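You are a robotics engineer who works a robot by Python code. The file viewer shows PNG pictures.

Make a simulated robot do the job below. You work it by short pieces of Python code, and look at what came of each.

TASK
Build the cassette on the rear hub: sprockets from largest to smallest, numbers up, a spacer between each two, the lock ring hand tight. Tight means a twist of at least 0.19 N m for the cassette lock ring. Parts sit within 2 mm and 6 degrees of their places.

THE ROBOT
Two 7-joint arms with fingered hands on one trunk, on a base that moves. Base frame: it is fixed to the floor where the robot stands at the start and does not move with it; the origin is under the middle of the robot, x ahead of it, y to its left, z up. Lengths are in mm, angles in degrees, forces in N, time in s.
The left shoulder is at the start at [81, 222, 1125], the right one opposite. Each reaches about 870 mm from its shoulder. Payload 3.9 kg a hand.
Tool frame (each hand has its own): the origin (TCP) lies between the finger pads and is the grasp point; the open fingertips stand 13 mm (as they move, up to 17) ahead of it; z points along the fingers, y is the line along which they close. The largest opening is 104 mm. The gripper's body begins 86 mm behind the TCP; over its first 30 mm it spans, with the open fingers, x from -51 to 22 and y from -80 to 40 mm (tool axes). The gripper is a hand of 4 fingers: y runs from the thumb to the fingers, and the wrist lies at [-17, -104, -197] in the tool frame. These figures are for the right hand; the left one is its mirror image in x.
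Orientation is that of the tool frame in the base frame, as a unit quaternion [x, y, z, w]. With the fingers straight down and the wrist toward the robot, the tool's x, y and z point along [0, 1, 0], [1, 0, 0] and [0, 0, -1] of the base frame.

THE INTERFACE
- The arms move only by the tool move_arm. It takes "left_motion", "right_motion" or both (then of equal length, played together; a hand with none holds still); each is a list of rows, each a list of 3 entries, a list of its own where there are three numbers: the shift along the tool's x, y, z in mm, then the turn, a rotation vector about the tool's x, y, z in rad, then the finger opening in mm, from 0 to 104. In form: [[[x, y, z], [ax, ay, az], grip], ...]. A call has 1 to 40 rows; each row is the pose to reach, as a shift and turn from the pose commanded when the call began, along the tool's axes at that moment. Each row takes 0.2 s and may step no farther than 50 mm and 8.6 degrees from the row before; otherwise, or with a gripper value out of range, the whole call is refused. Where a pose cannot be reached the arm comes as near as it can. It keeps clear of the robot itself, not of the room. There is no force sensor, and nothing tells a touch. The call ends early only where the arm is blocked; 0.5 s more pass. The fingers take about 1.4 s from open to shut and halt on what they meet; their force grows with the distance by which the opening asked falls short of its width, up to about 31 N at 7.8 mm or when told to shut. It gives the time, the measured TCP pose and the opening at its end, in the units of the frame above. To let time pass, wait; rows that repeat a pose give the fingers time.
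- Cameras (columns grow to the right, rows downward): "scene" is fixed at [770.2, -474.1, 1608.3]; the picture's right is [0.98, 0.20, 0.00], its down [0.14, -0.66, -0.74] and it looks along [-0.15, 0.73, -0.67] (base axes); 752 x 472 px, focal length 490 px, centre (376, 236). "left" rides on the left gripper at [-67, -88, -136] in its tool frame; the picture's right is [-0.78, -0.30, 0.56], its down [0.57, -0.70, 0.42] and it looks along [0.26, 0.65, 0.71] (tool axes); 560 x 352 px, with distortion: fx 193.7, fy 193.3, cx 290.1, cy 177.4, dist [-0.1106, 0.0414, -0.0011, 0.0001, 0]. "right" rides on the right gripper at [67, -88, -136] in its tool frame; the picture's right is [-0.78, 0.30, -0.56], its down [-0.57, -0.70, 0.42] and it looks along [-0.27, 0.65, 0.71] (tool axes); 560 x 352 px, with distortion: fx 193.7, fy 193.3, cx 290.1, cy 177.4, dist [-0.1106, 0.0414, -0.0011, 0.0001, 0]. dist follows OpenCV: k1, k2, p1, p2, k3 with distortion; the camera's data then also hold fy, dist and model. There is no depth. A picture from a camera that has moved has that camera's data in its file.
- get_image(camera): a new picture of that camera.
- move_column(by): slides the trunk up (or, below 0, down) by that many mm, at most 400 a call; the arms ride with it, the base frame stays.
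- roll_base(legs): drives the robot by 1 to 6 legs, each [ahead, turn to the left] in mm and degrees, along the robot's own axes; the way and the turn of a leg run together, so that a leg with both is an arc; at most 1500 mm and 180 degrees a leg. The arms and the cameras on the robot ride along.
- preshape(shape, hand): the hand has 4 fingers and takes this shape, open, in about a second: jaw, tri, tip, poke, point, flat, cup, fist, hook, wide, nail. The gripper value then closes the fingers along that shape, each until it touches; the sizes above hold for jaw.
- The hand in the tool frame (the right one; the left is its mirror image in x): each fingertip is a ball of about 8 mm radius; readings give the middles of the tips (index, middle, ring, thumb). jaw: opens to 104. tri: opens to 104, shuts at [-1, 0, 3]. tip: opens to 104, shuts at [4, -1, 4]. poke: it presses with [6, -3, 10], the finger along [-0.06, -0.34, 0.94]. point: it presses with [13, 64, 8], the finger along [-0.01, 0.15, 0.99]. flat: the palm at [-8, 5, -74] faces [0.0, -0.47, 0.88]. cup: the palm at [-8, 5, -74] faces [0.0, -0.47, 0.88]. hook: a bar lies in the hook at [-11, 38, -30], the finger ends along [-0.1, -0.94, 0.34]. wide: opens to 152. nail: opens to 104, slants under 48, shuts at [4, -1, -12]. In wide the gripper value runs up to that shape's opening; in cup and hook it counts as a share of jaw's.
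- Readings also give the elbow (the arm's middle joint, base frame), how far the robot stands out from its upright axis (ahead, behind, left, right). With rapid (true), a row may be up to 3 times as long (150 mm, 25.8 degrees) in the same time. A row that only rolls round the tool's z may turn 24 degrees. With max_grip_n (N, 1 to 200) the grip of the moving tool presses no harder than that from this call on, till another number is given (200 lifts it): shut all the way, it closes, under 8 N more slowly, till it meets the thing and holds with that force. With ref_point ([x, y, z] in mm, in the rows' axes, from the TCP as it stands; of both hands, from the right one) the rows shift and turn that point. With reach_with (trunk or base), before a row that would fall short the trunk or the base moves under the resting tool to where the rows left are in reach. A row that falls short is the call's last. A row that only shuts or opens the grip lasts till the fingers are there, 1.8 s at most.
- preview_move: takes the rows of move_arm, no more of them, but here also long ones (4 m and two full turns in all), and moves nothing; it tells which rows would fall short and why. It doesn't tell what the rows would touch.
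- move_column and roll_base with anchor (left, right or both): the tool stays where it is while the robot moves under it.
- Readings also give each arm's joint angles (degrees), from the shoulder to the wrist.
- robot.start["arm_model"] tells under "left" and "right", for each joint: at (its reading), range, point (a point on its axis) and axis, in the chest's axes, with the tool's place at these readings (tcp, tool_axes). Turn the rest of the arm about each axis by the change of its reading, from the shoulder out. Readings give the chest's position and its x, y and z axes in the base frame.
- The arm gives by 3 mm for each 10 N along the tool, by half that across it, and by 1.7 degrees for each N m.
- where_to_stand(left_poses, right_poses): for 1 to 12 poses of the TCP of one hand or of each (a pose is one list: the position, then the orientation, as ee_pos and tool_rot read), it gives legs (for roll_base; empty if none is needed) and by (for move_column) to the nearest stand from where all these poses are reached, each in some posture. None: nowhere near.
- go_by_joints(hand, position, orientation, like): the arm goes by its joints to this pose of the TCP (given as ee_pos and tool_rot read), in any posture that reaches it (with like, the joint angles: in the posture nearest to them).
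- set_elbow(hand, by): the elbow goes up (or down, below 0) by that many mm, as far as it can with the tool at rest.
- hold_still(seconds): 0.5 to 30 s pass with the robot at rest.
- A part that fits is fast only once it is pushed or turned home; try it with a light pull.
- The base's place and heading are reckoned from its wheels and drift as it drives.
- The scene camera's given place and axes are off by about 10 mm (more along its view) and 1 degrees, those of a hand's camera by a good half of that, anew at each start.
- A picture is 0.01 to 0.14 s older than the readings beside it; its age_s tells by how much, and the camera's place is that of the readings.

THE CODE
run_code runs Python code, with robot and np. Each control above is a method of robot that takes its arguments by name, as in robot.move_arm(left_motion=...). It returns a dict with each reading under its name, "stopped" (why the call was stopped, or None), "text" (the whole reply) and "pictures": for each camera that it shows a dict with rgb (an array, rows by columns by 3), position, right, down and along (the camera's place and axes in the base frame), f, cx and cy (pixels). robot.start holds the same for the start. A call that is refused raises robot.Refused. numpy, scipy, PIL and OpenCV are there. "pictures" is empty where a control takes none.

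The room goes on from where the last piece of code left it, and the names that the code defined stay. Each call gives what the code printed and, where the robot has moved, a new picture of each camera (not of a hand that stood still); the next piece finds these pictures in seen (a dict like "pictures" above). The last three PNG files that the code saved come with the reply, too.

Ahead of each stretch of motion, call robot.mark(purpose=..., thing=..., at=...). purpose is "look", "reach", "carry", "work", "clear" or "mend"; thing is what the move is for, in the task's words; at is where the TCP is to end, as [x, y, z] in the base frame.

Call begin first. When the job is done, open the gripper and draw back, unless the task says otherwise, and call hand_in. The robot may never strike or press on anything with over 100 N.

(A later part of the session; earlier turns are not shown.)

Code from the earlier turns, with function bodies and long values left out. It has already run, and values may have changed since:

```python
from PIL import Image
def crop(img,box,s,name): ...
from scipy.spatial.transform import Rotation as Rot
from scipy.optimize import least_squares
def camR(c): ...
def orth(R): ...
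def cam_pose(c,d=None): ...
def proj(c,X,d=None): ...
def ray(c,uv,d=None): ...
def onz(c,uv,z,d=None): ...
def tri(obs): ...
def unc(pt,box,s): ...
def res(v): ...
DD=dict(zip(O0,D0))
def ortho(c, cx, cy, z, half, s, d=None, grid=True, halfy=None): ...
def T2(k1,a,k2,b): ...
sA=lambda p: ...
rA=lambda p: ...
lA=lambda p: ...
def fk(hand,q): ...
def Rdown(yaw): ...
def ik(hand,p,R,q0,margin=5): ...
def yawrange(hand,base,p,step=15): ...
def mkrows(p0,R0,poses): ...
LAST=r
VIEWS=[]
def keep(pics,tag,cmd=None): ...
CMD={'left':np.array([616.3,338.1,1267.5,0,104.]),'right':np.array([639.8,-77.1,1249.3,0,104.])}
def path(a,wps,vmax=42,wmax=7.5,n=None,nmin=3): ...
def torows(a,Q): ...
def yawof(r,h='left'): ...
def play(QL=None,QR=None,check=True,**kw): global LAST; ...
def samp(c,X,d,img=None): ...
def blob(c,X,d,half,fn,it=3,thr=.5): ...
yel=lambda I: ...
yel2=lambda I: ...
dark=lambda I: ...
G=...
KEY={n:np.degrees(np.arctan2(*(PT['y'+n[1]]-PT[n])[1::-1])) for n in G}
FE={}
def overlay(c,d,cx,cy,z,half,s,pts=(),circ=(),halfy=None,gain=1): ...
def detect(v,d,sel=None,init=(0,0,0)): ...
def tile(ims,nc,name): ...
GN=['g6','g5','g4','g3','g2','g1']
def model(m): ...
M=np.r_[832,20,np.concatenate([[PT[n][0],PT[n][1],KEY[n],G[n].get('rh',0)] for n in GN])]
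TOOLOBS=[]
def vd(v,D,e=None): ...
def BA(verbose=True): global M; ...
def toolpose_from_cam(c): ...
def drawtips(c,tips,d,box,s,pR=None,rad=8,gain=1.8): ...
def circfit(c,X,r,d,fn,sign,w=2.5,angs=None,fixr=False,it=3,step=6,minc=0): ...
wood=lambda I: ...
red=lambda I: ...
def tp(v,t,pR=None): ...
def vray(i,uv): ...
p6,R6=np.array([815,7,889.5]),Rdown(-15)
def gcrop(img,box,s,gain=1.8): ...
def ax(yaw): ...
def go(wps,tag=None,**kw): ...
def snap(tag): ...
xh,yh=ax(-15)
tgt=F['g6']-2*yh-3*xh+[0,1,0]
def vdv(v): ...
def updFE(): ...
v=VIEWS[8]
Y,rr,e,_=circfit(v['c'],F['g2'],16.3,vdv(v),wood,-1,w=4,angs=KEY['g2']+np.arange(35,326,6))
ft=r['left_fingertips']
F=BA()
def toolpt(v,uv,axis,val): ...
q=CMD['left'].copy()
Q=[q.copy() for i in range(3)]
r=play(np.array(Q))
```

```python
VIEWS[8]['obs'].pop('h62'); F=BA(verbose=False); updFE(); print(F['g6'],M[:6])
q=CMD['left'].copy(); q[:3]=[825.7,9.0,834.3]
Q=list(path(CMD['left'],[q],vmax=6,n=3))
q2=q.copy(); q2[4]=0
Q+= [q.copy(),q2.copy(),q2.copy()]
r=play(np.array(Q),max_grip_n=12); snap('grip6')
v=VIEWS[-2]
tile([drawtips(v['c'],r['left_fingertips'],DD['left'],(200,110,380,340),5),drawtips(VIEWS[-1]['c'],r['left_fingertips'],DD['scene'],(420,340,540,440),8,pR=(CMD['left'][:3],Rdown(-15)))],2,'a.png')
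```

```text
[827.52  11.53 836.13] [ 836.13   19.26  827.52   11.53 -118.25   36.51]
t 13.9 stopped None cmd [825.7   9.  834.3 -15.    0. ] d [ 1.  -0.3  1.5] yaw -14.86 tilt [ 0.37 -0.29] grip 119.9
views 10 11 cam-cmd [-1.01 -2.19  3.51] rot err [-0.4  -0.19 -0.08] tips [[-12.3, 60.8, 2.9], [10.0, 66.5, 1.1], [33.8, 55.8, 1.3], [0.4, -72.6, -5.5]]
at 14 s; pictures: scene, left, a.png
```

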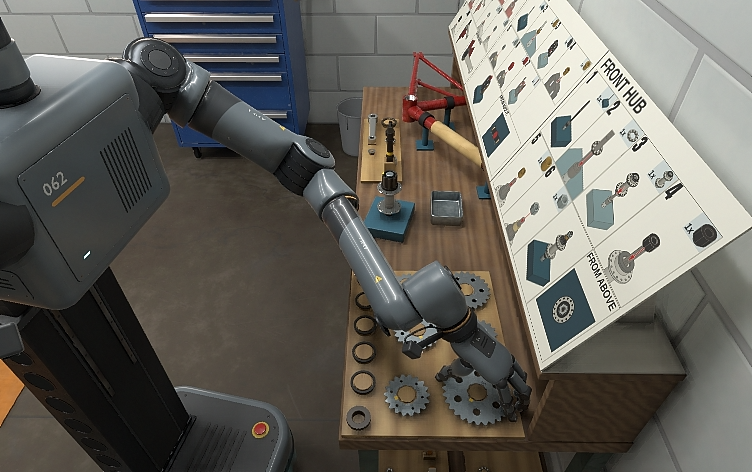

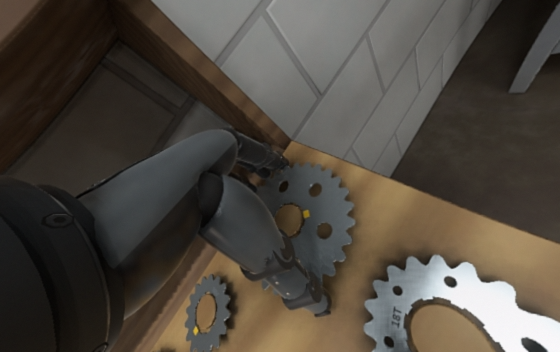

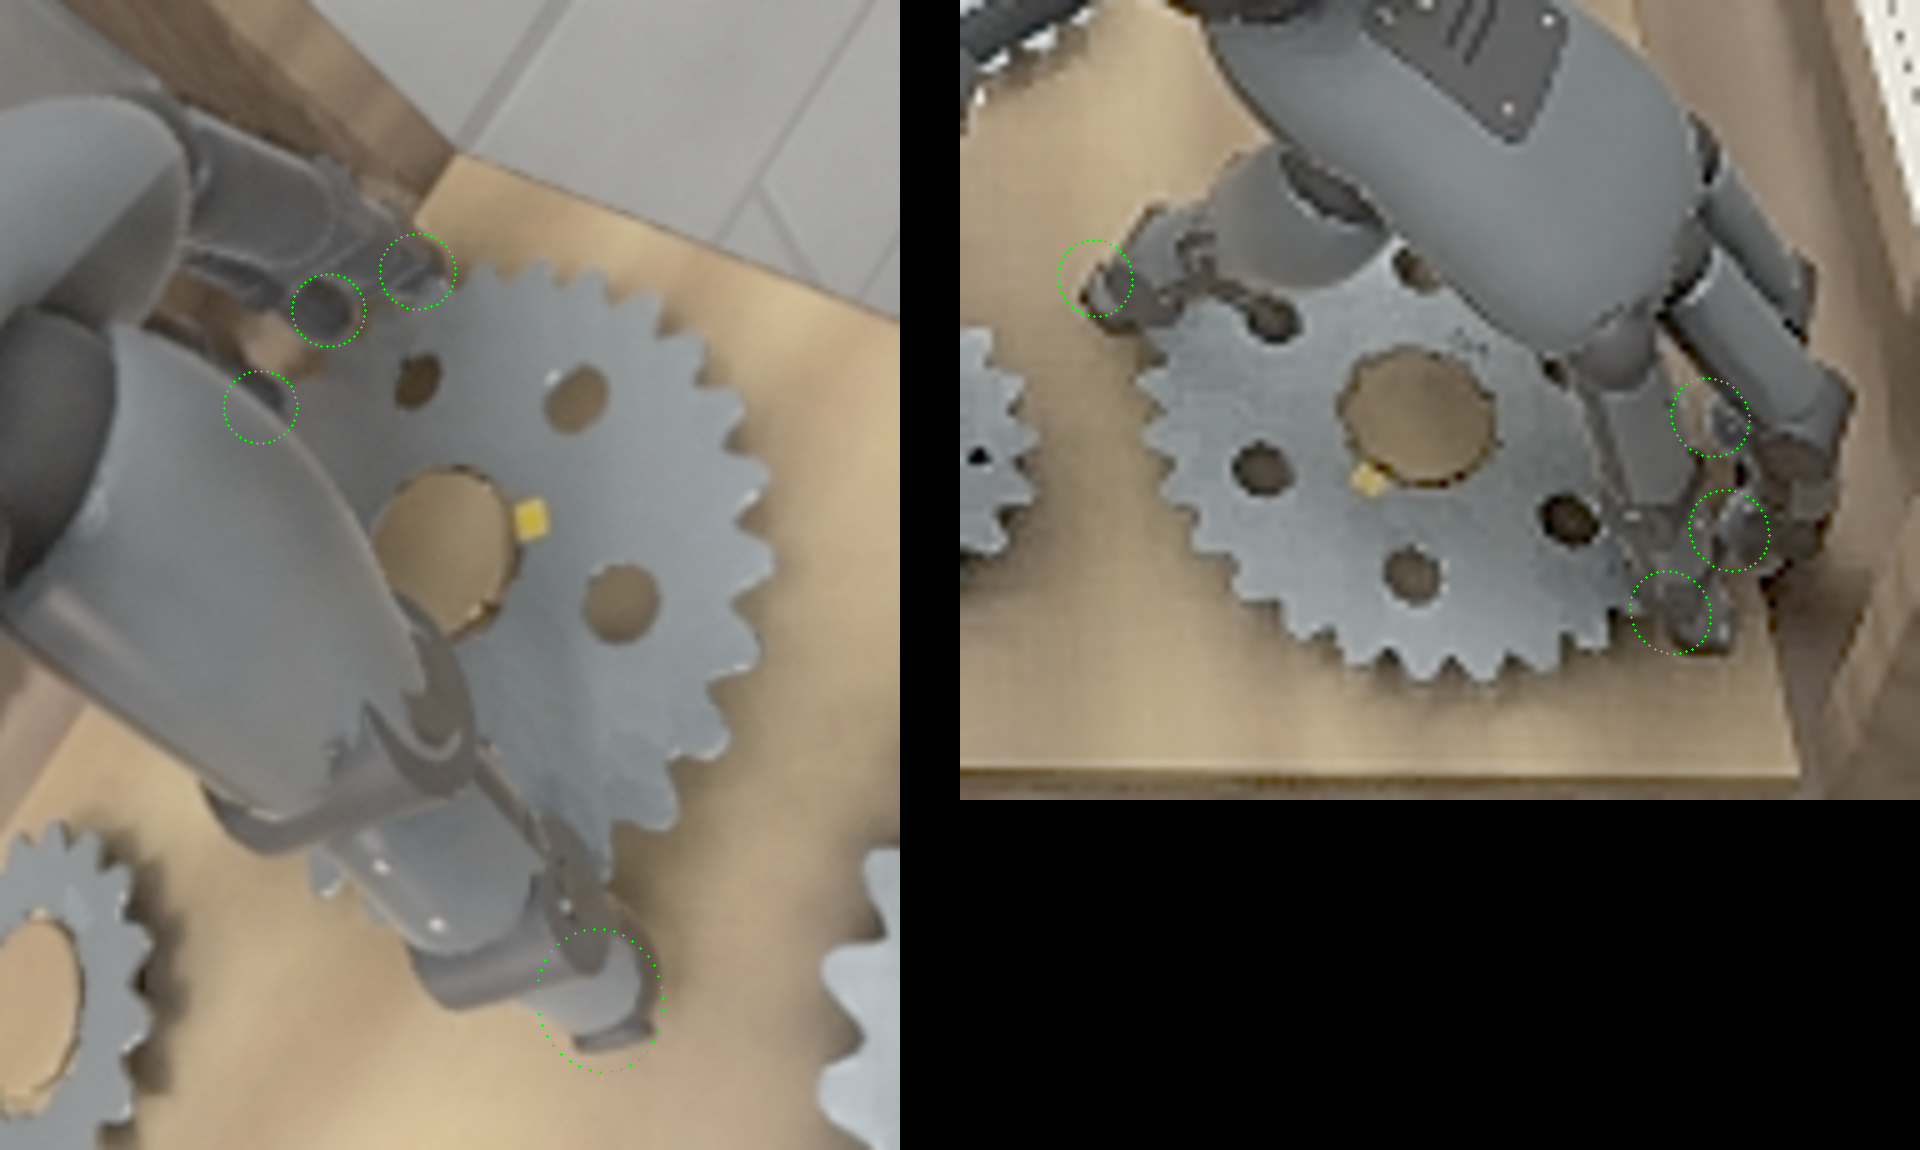

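```python
robot.mark(purpose='carry',thing='largest sprocket',at=[589,430,925])
q=CMD['left'].copy(); q[2]=862
r=go([q],tag='lift6',vmax=8)
v=VIEWS[-2]
tile([drawtips(v['c'],r['left_fingertips'],DD['left'],(200,110,380,340),5),drawtips(VIEWS[-1]['c'],r['left_fingertips'],DD['scene'],(420,340,540,440),8,pR=(CMD['left'][:3],Rdown(-15)))],2,'a.png')
```

```text
t 15.7 stopped None cmd [825.7   9.  862.  -15.    0. ] d [-1.3  1.5 -1.8] yaw -14.86 tilt [-0.09 -0.07] grip 67.9
views 12 13 cam-cmd [-2.11  0.    0.24] rot err [ 0.17 -0.17 -0.08] tips [[-10.5, 30.8, 4.5], [11.6, 37.6, 4.3], [34.1, 45.9, 0.5], [-0.4, -45.3, 4.4]]
at 16 s; pictures: scene, left, a.png
```

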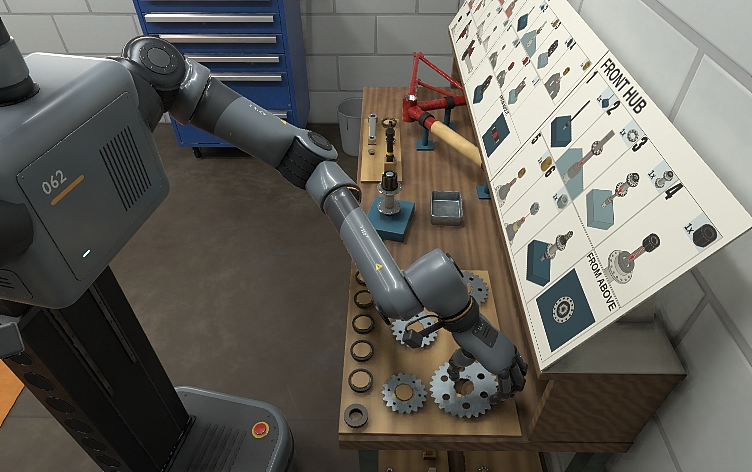

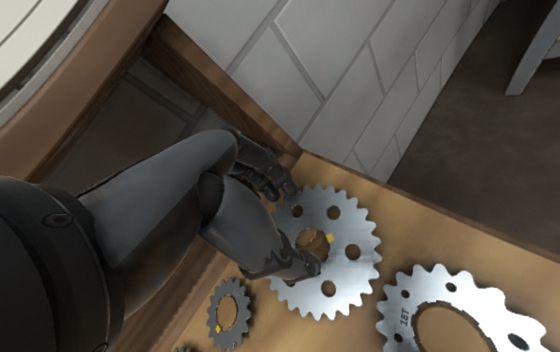

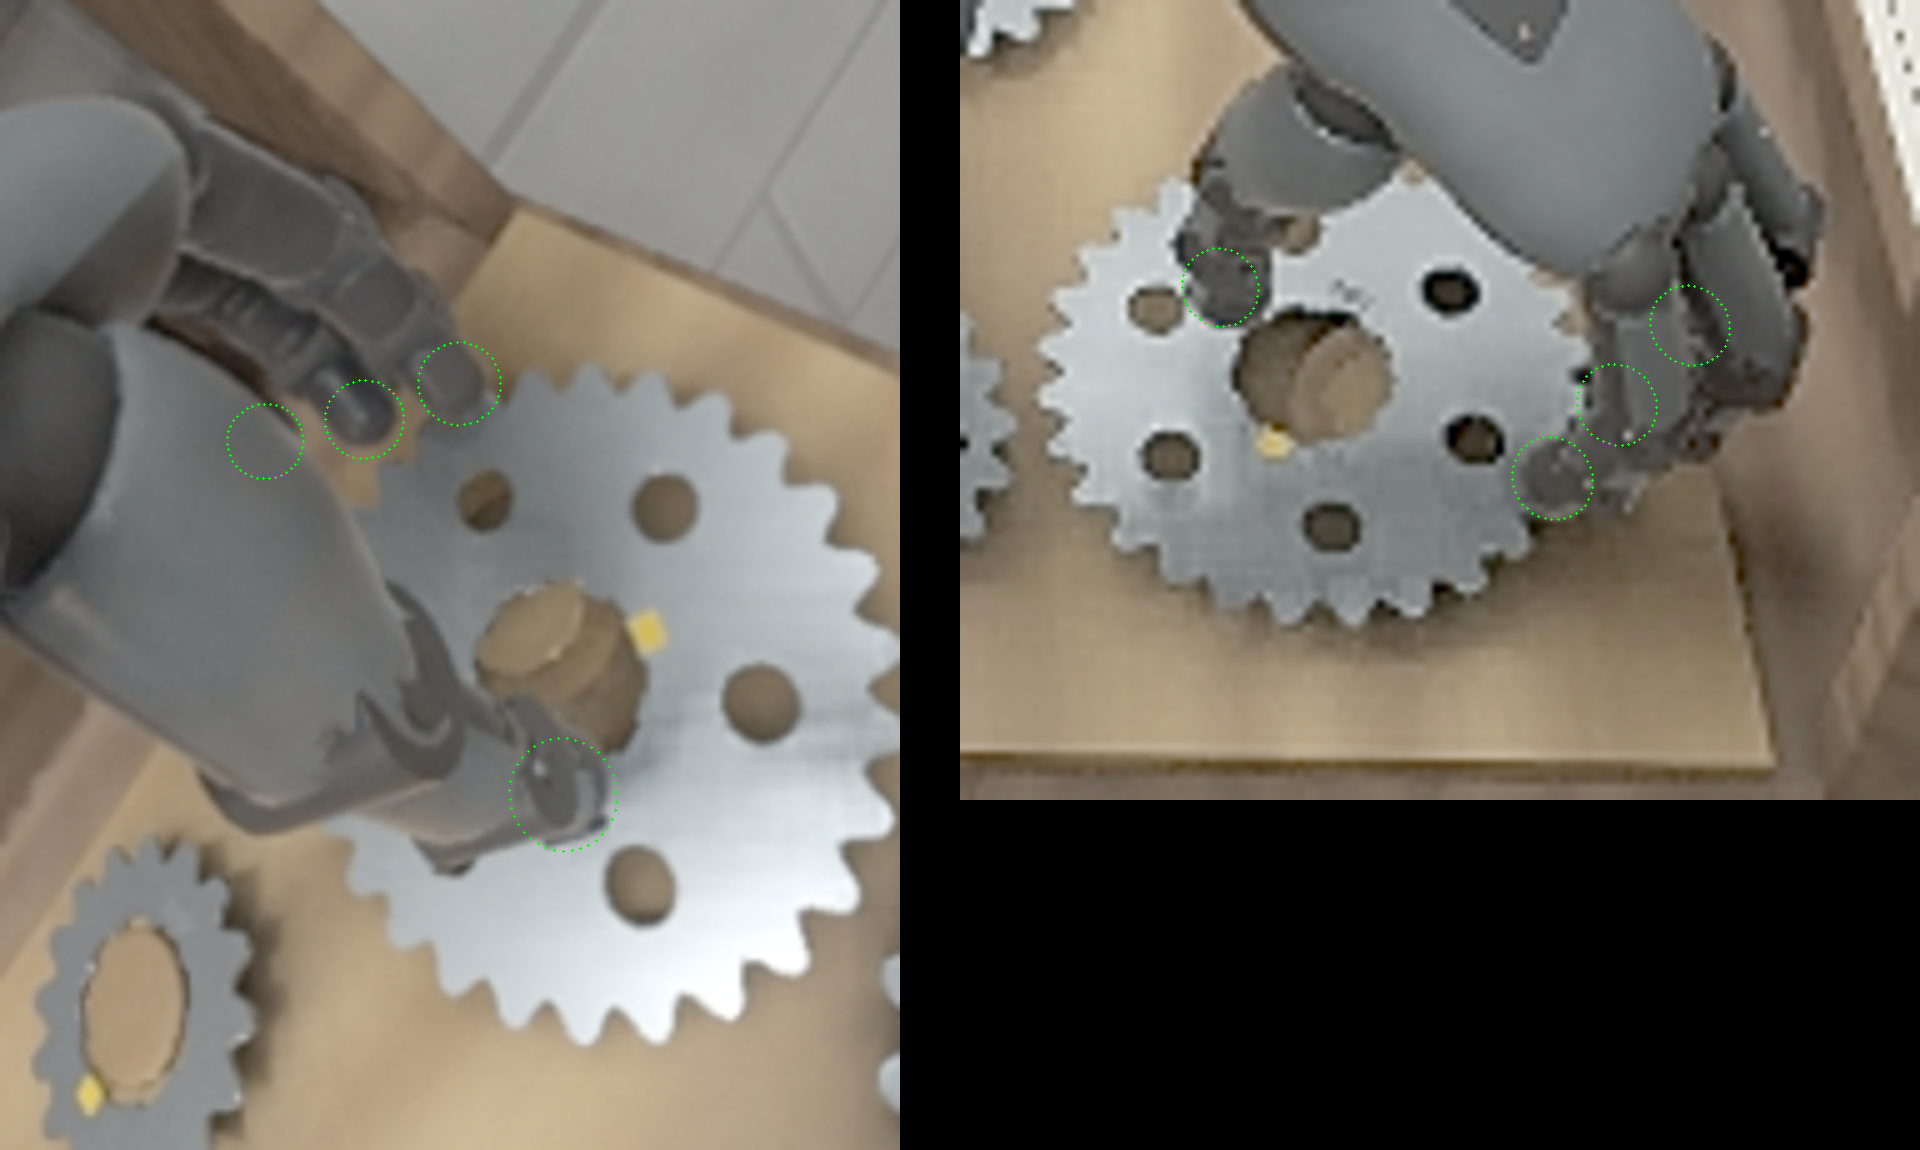

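```python
l=robot.get_image(camera='left'); print(l['text'])
s=robot.get_image(camera='scene')
cl=l['pictures']['left']; cs=s['pictures']['scene']
tile([gcrop(cl['rgb'],(200,110,400,340),4),gcrop(cs['rgb'],(410,340,540,440),8)],2,'a.png')
tile([overlay(cl,DD['left'],815,10,838,85,5),overlay(cs,DD['scene'],815,10,838,85,5)],2,'b.png')
```

```text
taken
at 18 s; pictures: b.png
```

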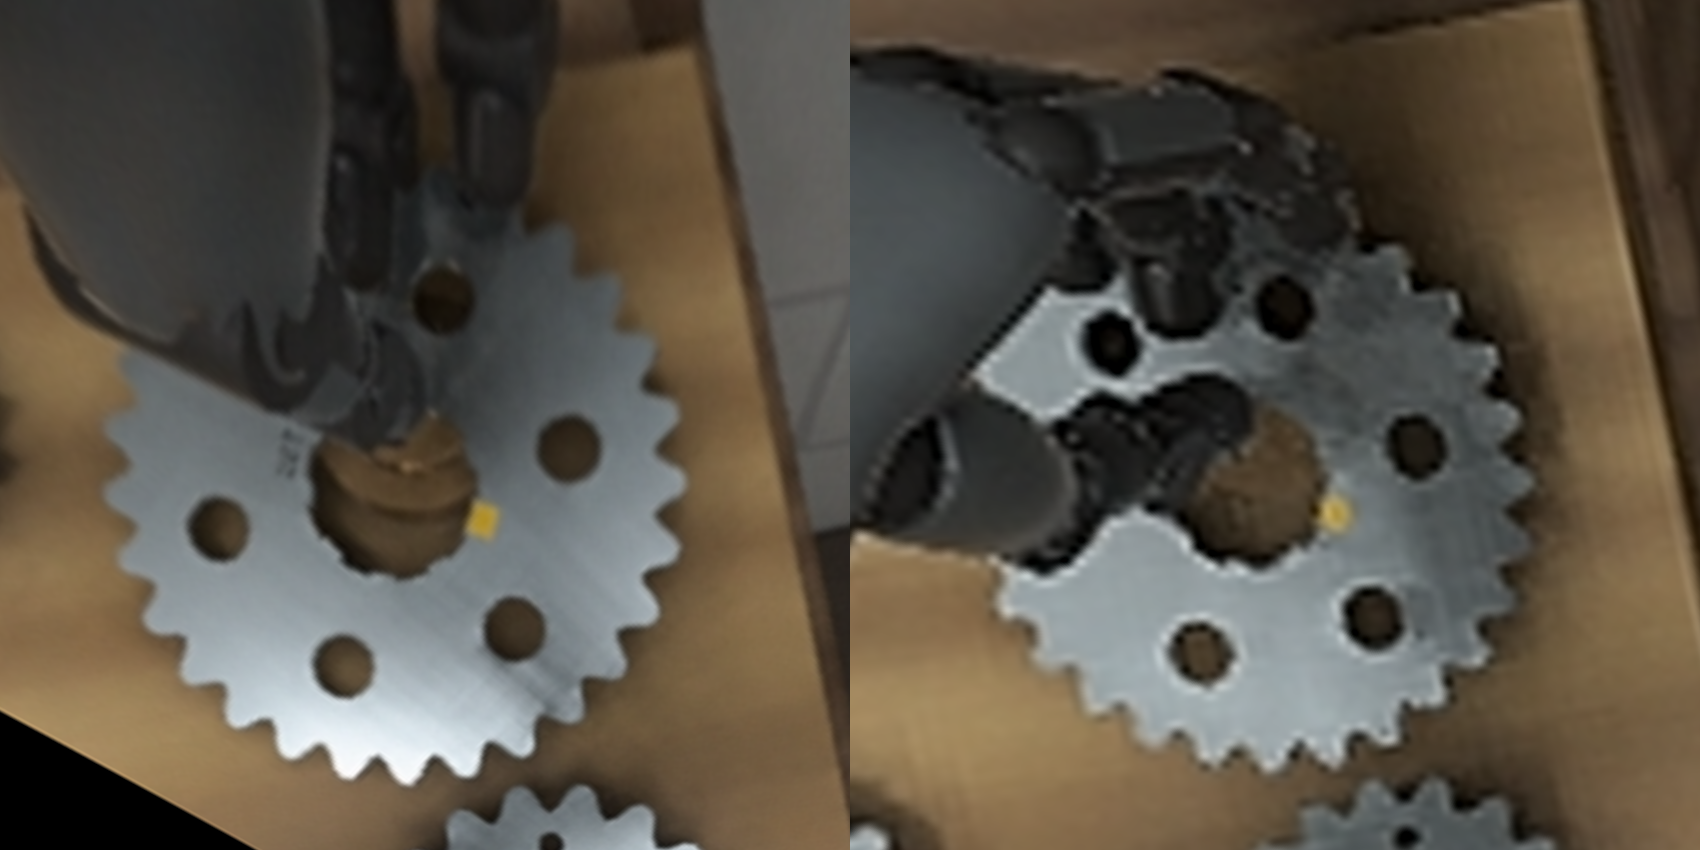

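```python
VIEWS.append(dict(cam='left',tag='slip',c=cl,cmd=CMD['left'].copy(),e0=np.zeros(3))); VIEWS.append(dict(cam='scene',tag='slip',c=cs))
print(toolpose_from_cam(cl)[0])
def unortho(pt,cx,cy,z,half,s,halfy=None): hy=halfy or half; return np.array([cx+half-(pt[1]+.5)/s,cy+hy-(pt[0]+.5)/s,z])
def local(n,k):
    i=GN.index(n)
    if k=='y': return np.array([M[1],0,0])
    if k=='c': return np.zeros(3)
    a=np.radians(30+60*k); return M[5+4*i]*np.array([np.cos(a),np.sin(a),0])
def poseR(x): return Rot.from_rotvec(np.radians([x[4],x[5],0])).as_matrix()@Rot.from_euler('z',x[3],degrees=True).as_matrix()
def fitpose(n,obs,x0,prior=None):
    def f(x):
        R=poseR(x); r=[(proj(c,x[:3]+R@local(n,k),d)[0]-uv)/.2 for c,d,k,uv in obs]
        if prior is not None: r.append((x-x0)/prior)
        return np.concatenate(r)
    s=least_squares(f,x0); return s.x,np.sqrt(np.diag(np.linalg.inv(s.jac.T@s.jac))),np.sqrt((s.fun**2).mean())*.2
obs=[]
for c,d,pts in [(cl,DD['left'],{'y':(483,521),0:(569,448),5:(515,629),4:(343,666),3:(218,529),1:(443,299)}),(cs,DD['scene'],{'y':(485,513),0:(566,446),5:(523,618),4:(349,653),2:(261,342),1:(434,307)})]:
    for k,p in pts.items():
        X=unortho(p,815,10,838,85,5)
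        Y=blob(c,X,d,4.5,lambda I:-I[...,2]+I[...,0],thr=.5)[0] if k=='y' else blob(c,X,d,9,dark)[0]
        obs.append((c,d,k,proj(c,Y,d)[0]))
print(fitpose('g6',obs,np.array([803,15,838,-105,0,0.])))
print(fitpose('g6',obs[:6],np.array([803,15,838,-105,0,0.])))
tile([overlay(cs,DD['scene'],740,90,M[0],170,3.5,pts=[F[k] for k in F],halfy=220)],1,'a.png')
tile([gcrop(cl['rgb'],(200,110,400,340),4),gcrop(cs['rgb'],(410,340,540,440),8)],2,'c.png')
```

```text
[823.58   8.76 862.12]
(array([ 803.16,   17.32,  835.94, -108.62,   -1.32,   -8.39]), array([0.1 , 0.11, 0.25, 0.15, 0.38, 0.44]), np.float64(0.3186018510640121))
(array([ 802.41,   16.92,  837.32, -108.61,   -1.71,   -8.26]), array([0.18, 0.14, 0.42, 0.18, 0.56, 0.58]), np.float64(0.09652056896050137))
at 18 s; pictures: a.png
```

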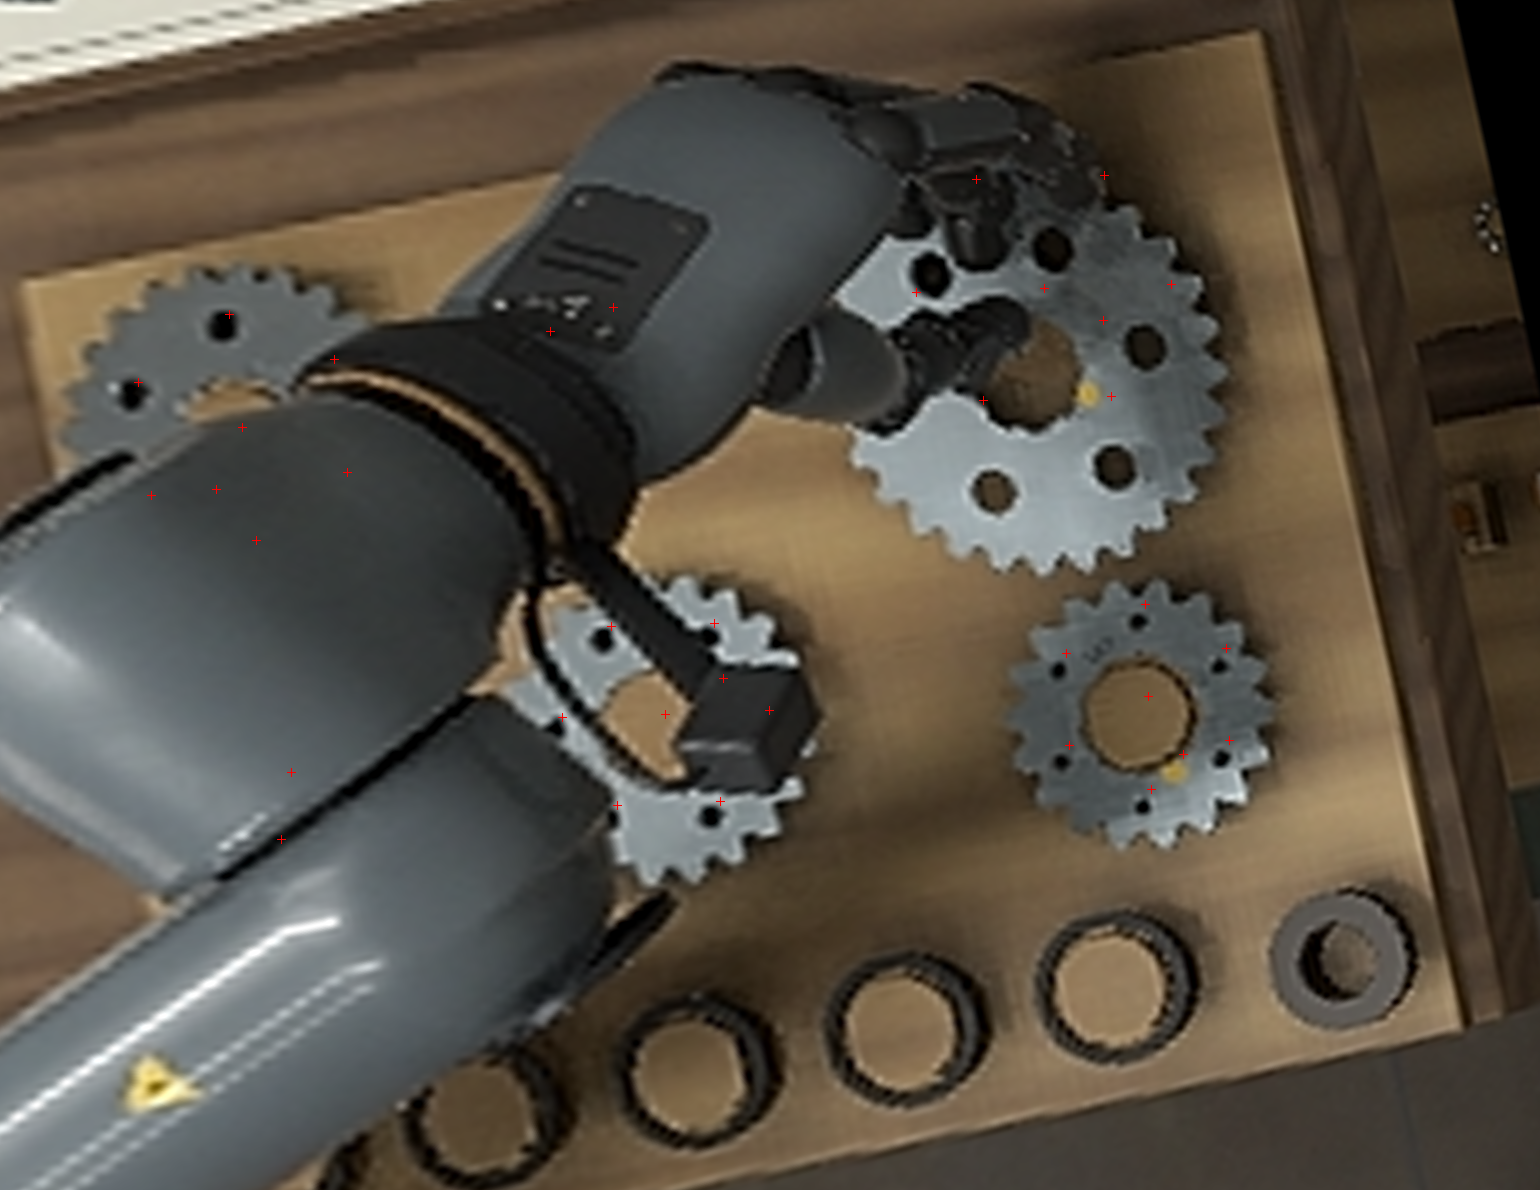

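```python
def autoobs(n,v,x,keys,d=None):
    d=vdv(v) if d is None else d; R=poseR(x); out=[]
    for k in keys:
        X=x[:3]+R@local(n,k)
        if k=='y': Y=blob(v['c'],X,d,4.3,lambda I:-I[...,2]+.5*I[...,0]+.5*I[...,1],thr=.6)[0]
        else: Y=blob(v['c'],X,d,G[n]['hr']+2.6,dark)[0]
        out.append((v['c'],d,k,proj(v['c'],Y,d)[0]))
    return out
v=VIEWS[10]; x0=np.array([827.5,11.5,836.1,-118.3,0,0])
o=autoobs('g6',v,x0,['y',0,1,2])+autoobs('g6',VIEWS[11],x0,['y',0,1,5])
x,sd,rms=fitpose('g6',o,x0); print(x,sd,rms)
p,R=toolpose_from_cam(v['c']); p=p+v['e0']; print('tcp',p,'centre in tool',R.T@(x[:3]-p))
for vi,uvs in [(8,{'IP':(560,838),'ball':(594,948),'nail':(608,1003)}),(10,{'IP':(567,905),'ball':(600,980),'nail':(615,1035)})]:
    print(vi,{k:toolpt(VIEWS[vi],unc(u,(200,110),5),0,-10 if k=='IP' else 0) for k,u in uvs.items()})
tile([gcrop(VIEWS[i]['c']['rgb'],(270,250,350,330),10,2.2) for i in (8,10)]+[gcrop(VIEWS[i]['c']['rgb'],(428,355,468,395),20,2.2) for i in (9,11)],2,'a.png')
```

```text
[ 832.05   11.52  828.06 -128.29  -16.39   -8.71] [0.18 0.12 0.29 0.21 0.5  0.39] 1.9508354046391436
tcp [825.7    7.76 836.8 ] centre in tool [5.3  5.11 8.77]
8 {'IP': array([-10.  , -56.55, -21.65]), 'ball': array([  0.  , -66.76,  -2.93]), 'nail': array([  0.  , -73.37,  -4.6 ])}
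10 {'IP': array([-10.  , -64.29, -25.94]), 'ball': array([  0.  , -70.62,  -4.5 ]), 'nail': array([  0.  , -76.95,  -5.81])}
at 18 s; pictures: a.png
```

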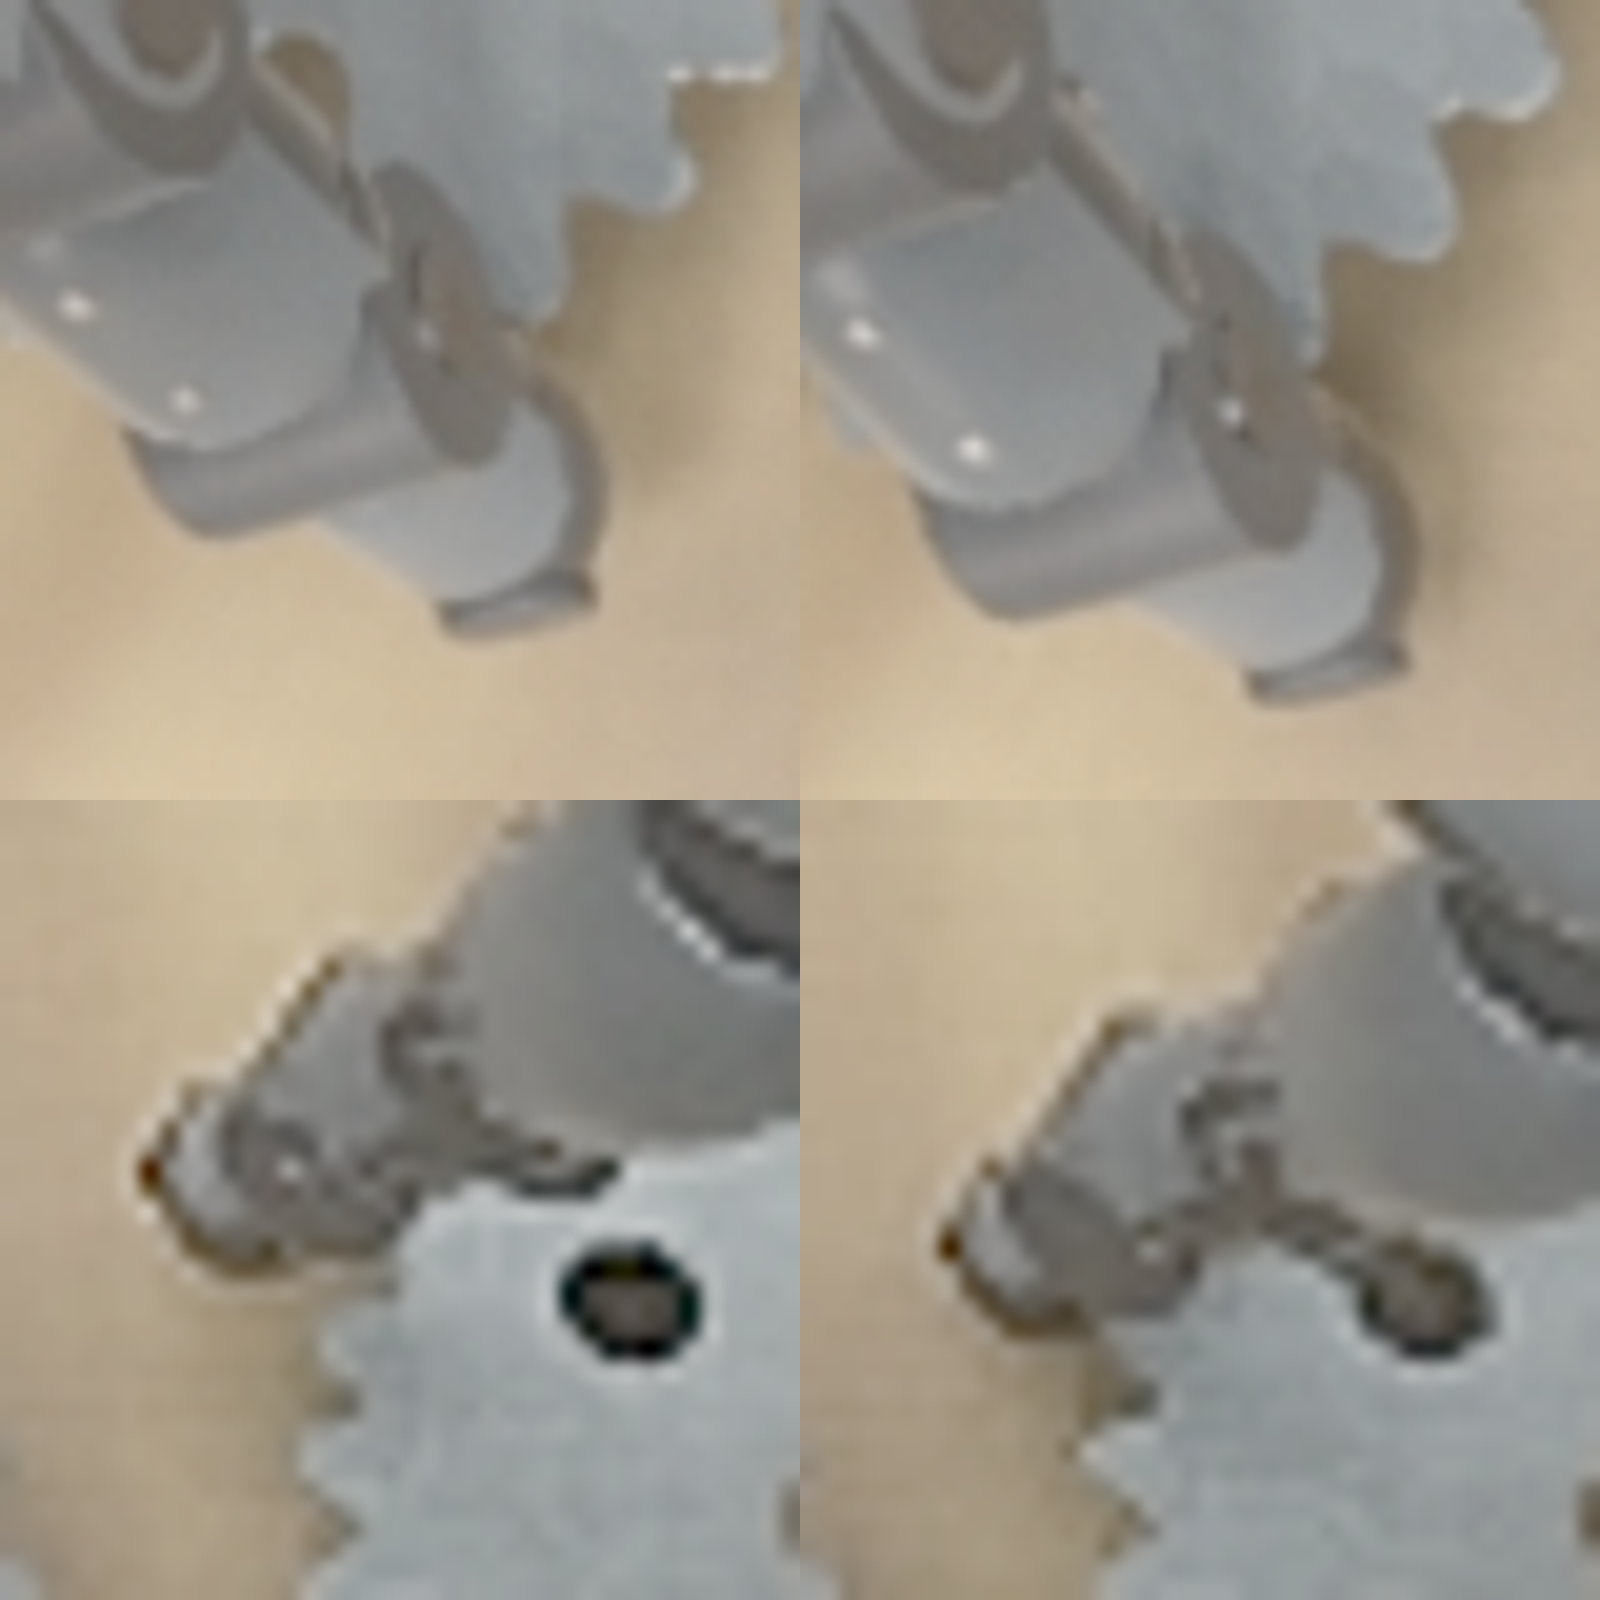

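```python
r=robot.hold_still(seconds=0.5); print(r['text'])
tile([drawtips(cl,r['left_fingertips'],DD['left'],(200,110,380,340),5),drawtips(cs,r['left_fingertips'],DD['scene'],(420,340,540,440),8,pR=(CMD['left'][:3]+[-1.3,0,0],Rdown(-15)))],2,'d.png')
v=VIEWS[10]; x0=np.array([827.5,11.5,836.1,-118.3,0,0])
for k in ['y',0,1]:
    for vv in (VIEWS[10],VIEWS[11]):
        o=autoobs('g6',vv,x0,[k])[0]; print(k,vv['cam'],onz(o[0],o[3],836.1,o[1])[0]-(x0[:3]+poseR(x0)@local('g6',k)))
```

```text
time_s: 19.2
left_ee_pos: [824.4, 10.2, 860.1]
left_tool_rot: [0.793, 0.61, -0.001, 0.0]
left_grip_width: 5.1
left_shape: wide
left_fingertips: [[-8.3, 23.4, 3.2], [11.8, 4.2, 4.1], [29.9, 10.2, 1.7], [-0.9, -2.2, 2.2]]
left_joint angles: [50.3, 22.6, -59.0, 72.1, 28.7, -56.1, 46.8]
left_elbow: [458.3, 273.1, 1083.1]
right_ee_pos: [467.5, -399.5, 1121.1]
right_tool_rot: [0.866, 0.5, 0.001, 0.001]
right_grip_width: 103.7
right_shape: jaw
right_fingertips: [[12.4, 58.7, 2.8], [-10.9, 60.1, 4.6], [-34.8, 59.6, 0.8], [0.3, -59.6, 1.6]]
right_joint angles: [-35.7, 59.4, 63.5, 139.2, -112.0, 95.9, -142.0]
right_elbow: [91.0, -474.9, 1150.8]
trunk travel left (down, up): [-695.0, 245.0]
robot x, y, heading: [138.5, -1.4, -0.0]
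stands out: [741.0, 235.0, 350.0, 540.0]
chest position: [138.3, -1.5, 1242.2]
chest axes: [[1.0, -0.001, -0.0001], [0.001, 1.0, 0.0001], [0.0001, -0.0001, 1.0]]
y left [-1.12  0.48  0.  ]
y scene [-0.37  0.71  0.  ]
0 left [-1.34  0.77  0.  ]
0 scene [-0.32  0.59  0.  ]
1 left [-1.4   0.89  0.  ]
1 scene [-0.14  0.74  0.  ]
at 19 s; pictures: scene, left, d.png
```

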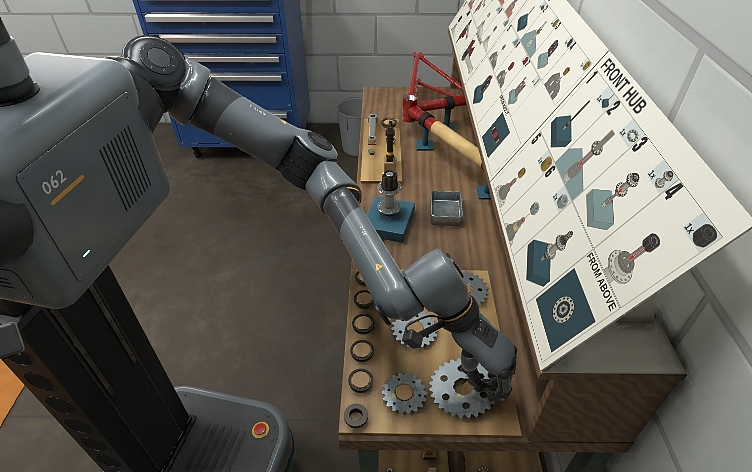

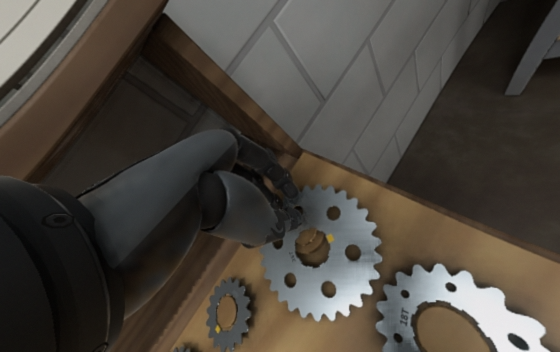

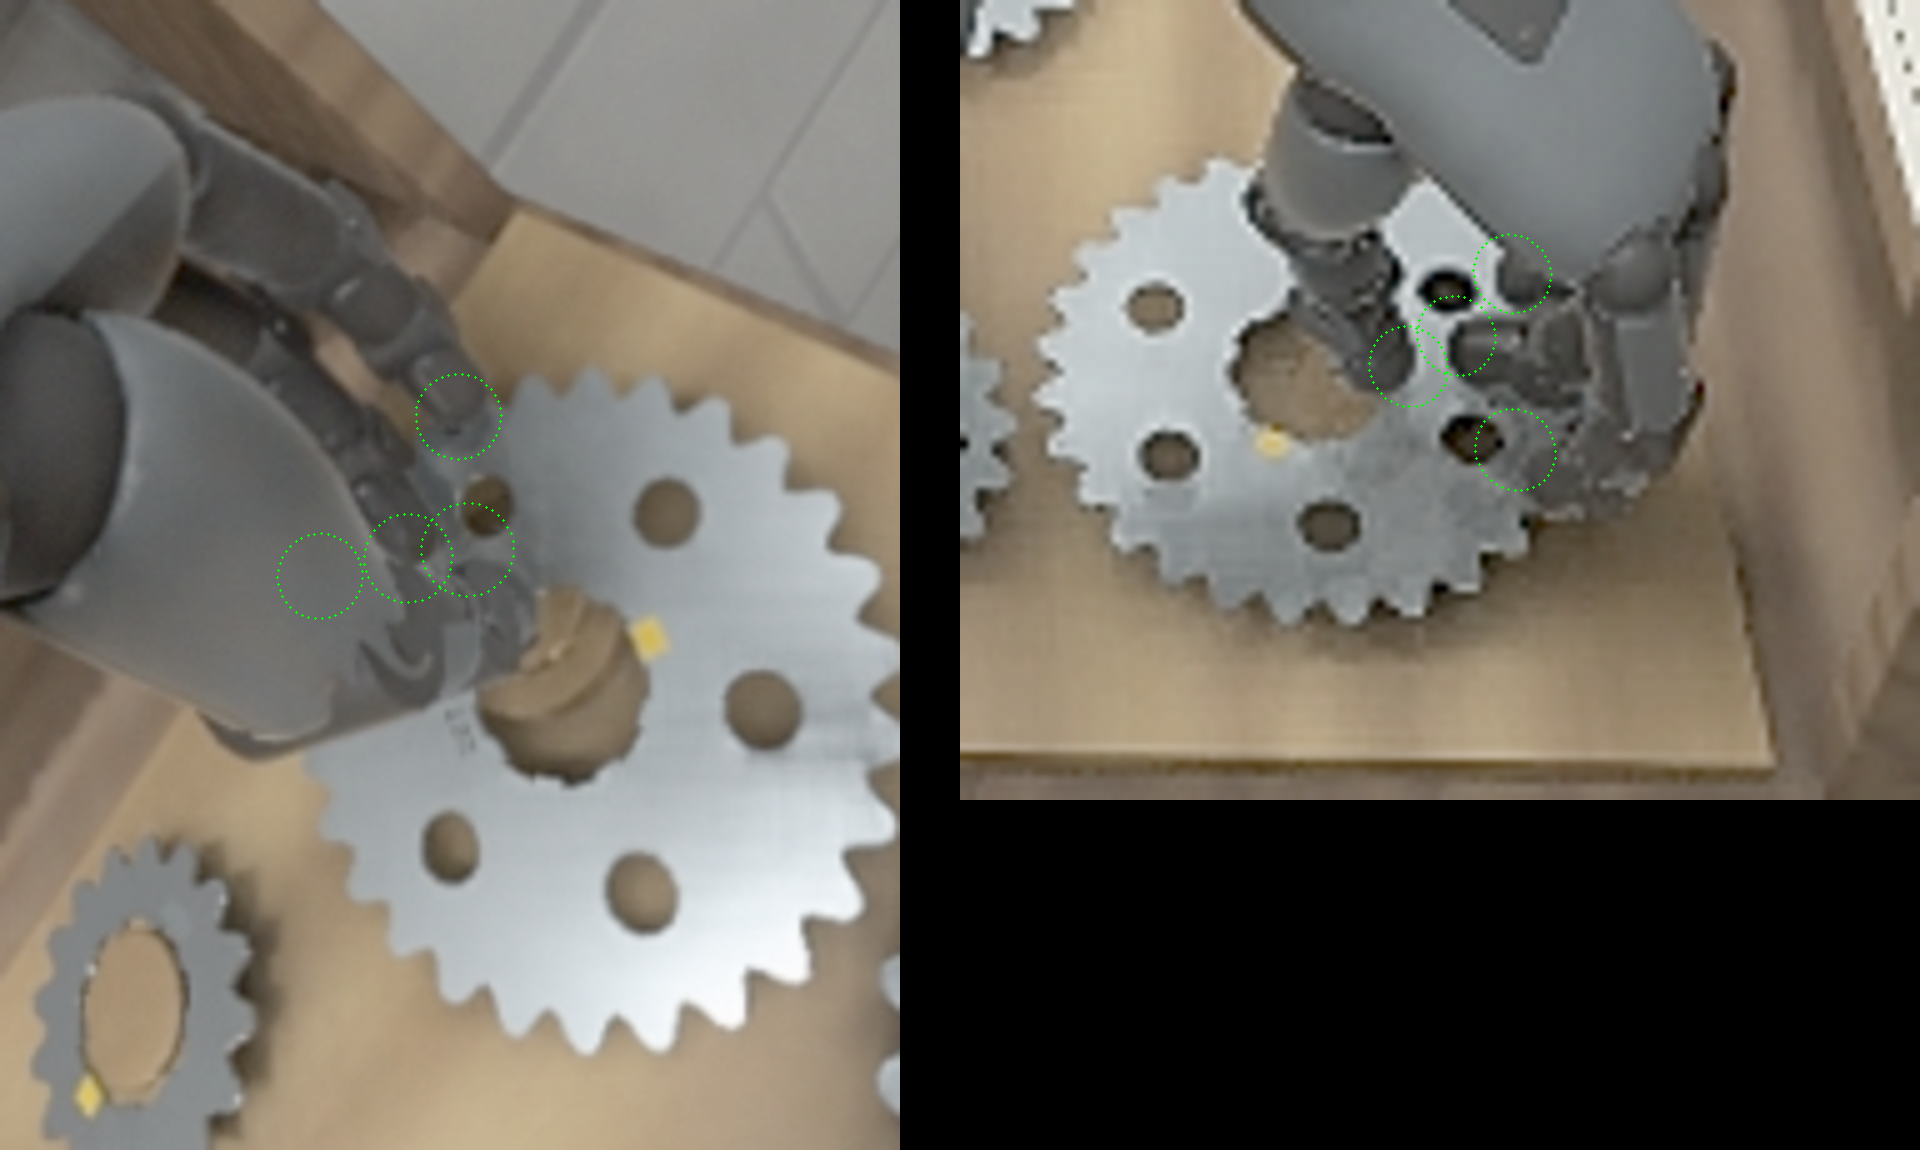

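```python
pg=np.array([822.6,13.6,0])
tile([overlay(VIEWS[12]['c'],DD['left'],812,15,836.5,28,16,circ=[(pg+[0,0,836.5],15.5)],gain=1.5),overlay(cl,DD['left'],812,15,836.5,28,16,gain=1.5),overlay(VIEWS[13]['c'],DD['scene'],812,15,836.5,28,16,circ=[(pg+[0,0,836.5],15.5)],gain=1.3),overlay(VIEWS[8]['c'],vdv(VIEWS[8]),710.7,-18.1,836.1,28,16,circ=[(F['g3'],15.5),(F['g3'],17.5)],gain=1.5)],2,'a.png')
```

```text
at 19 s; pictures: a.png
```

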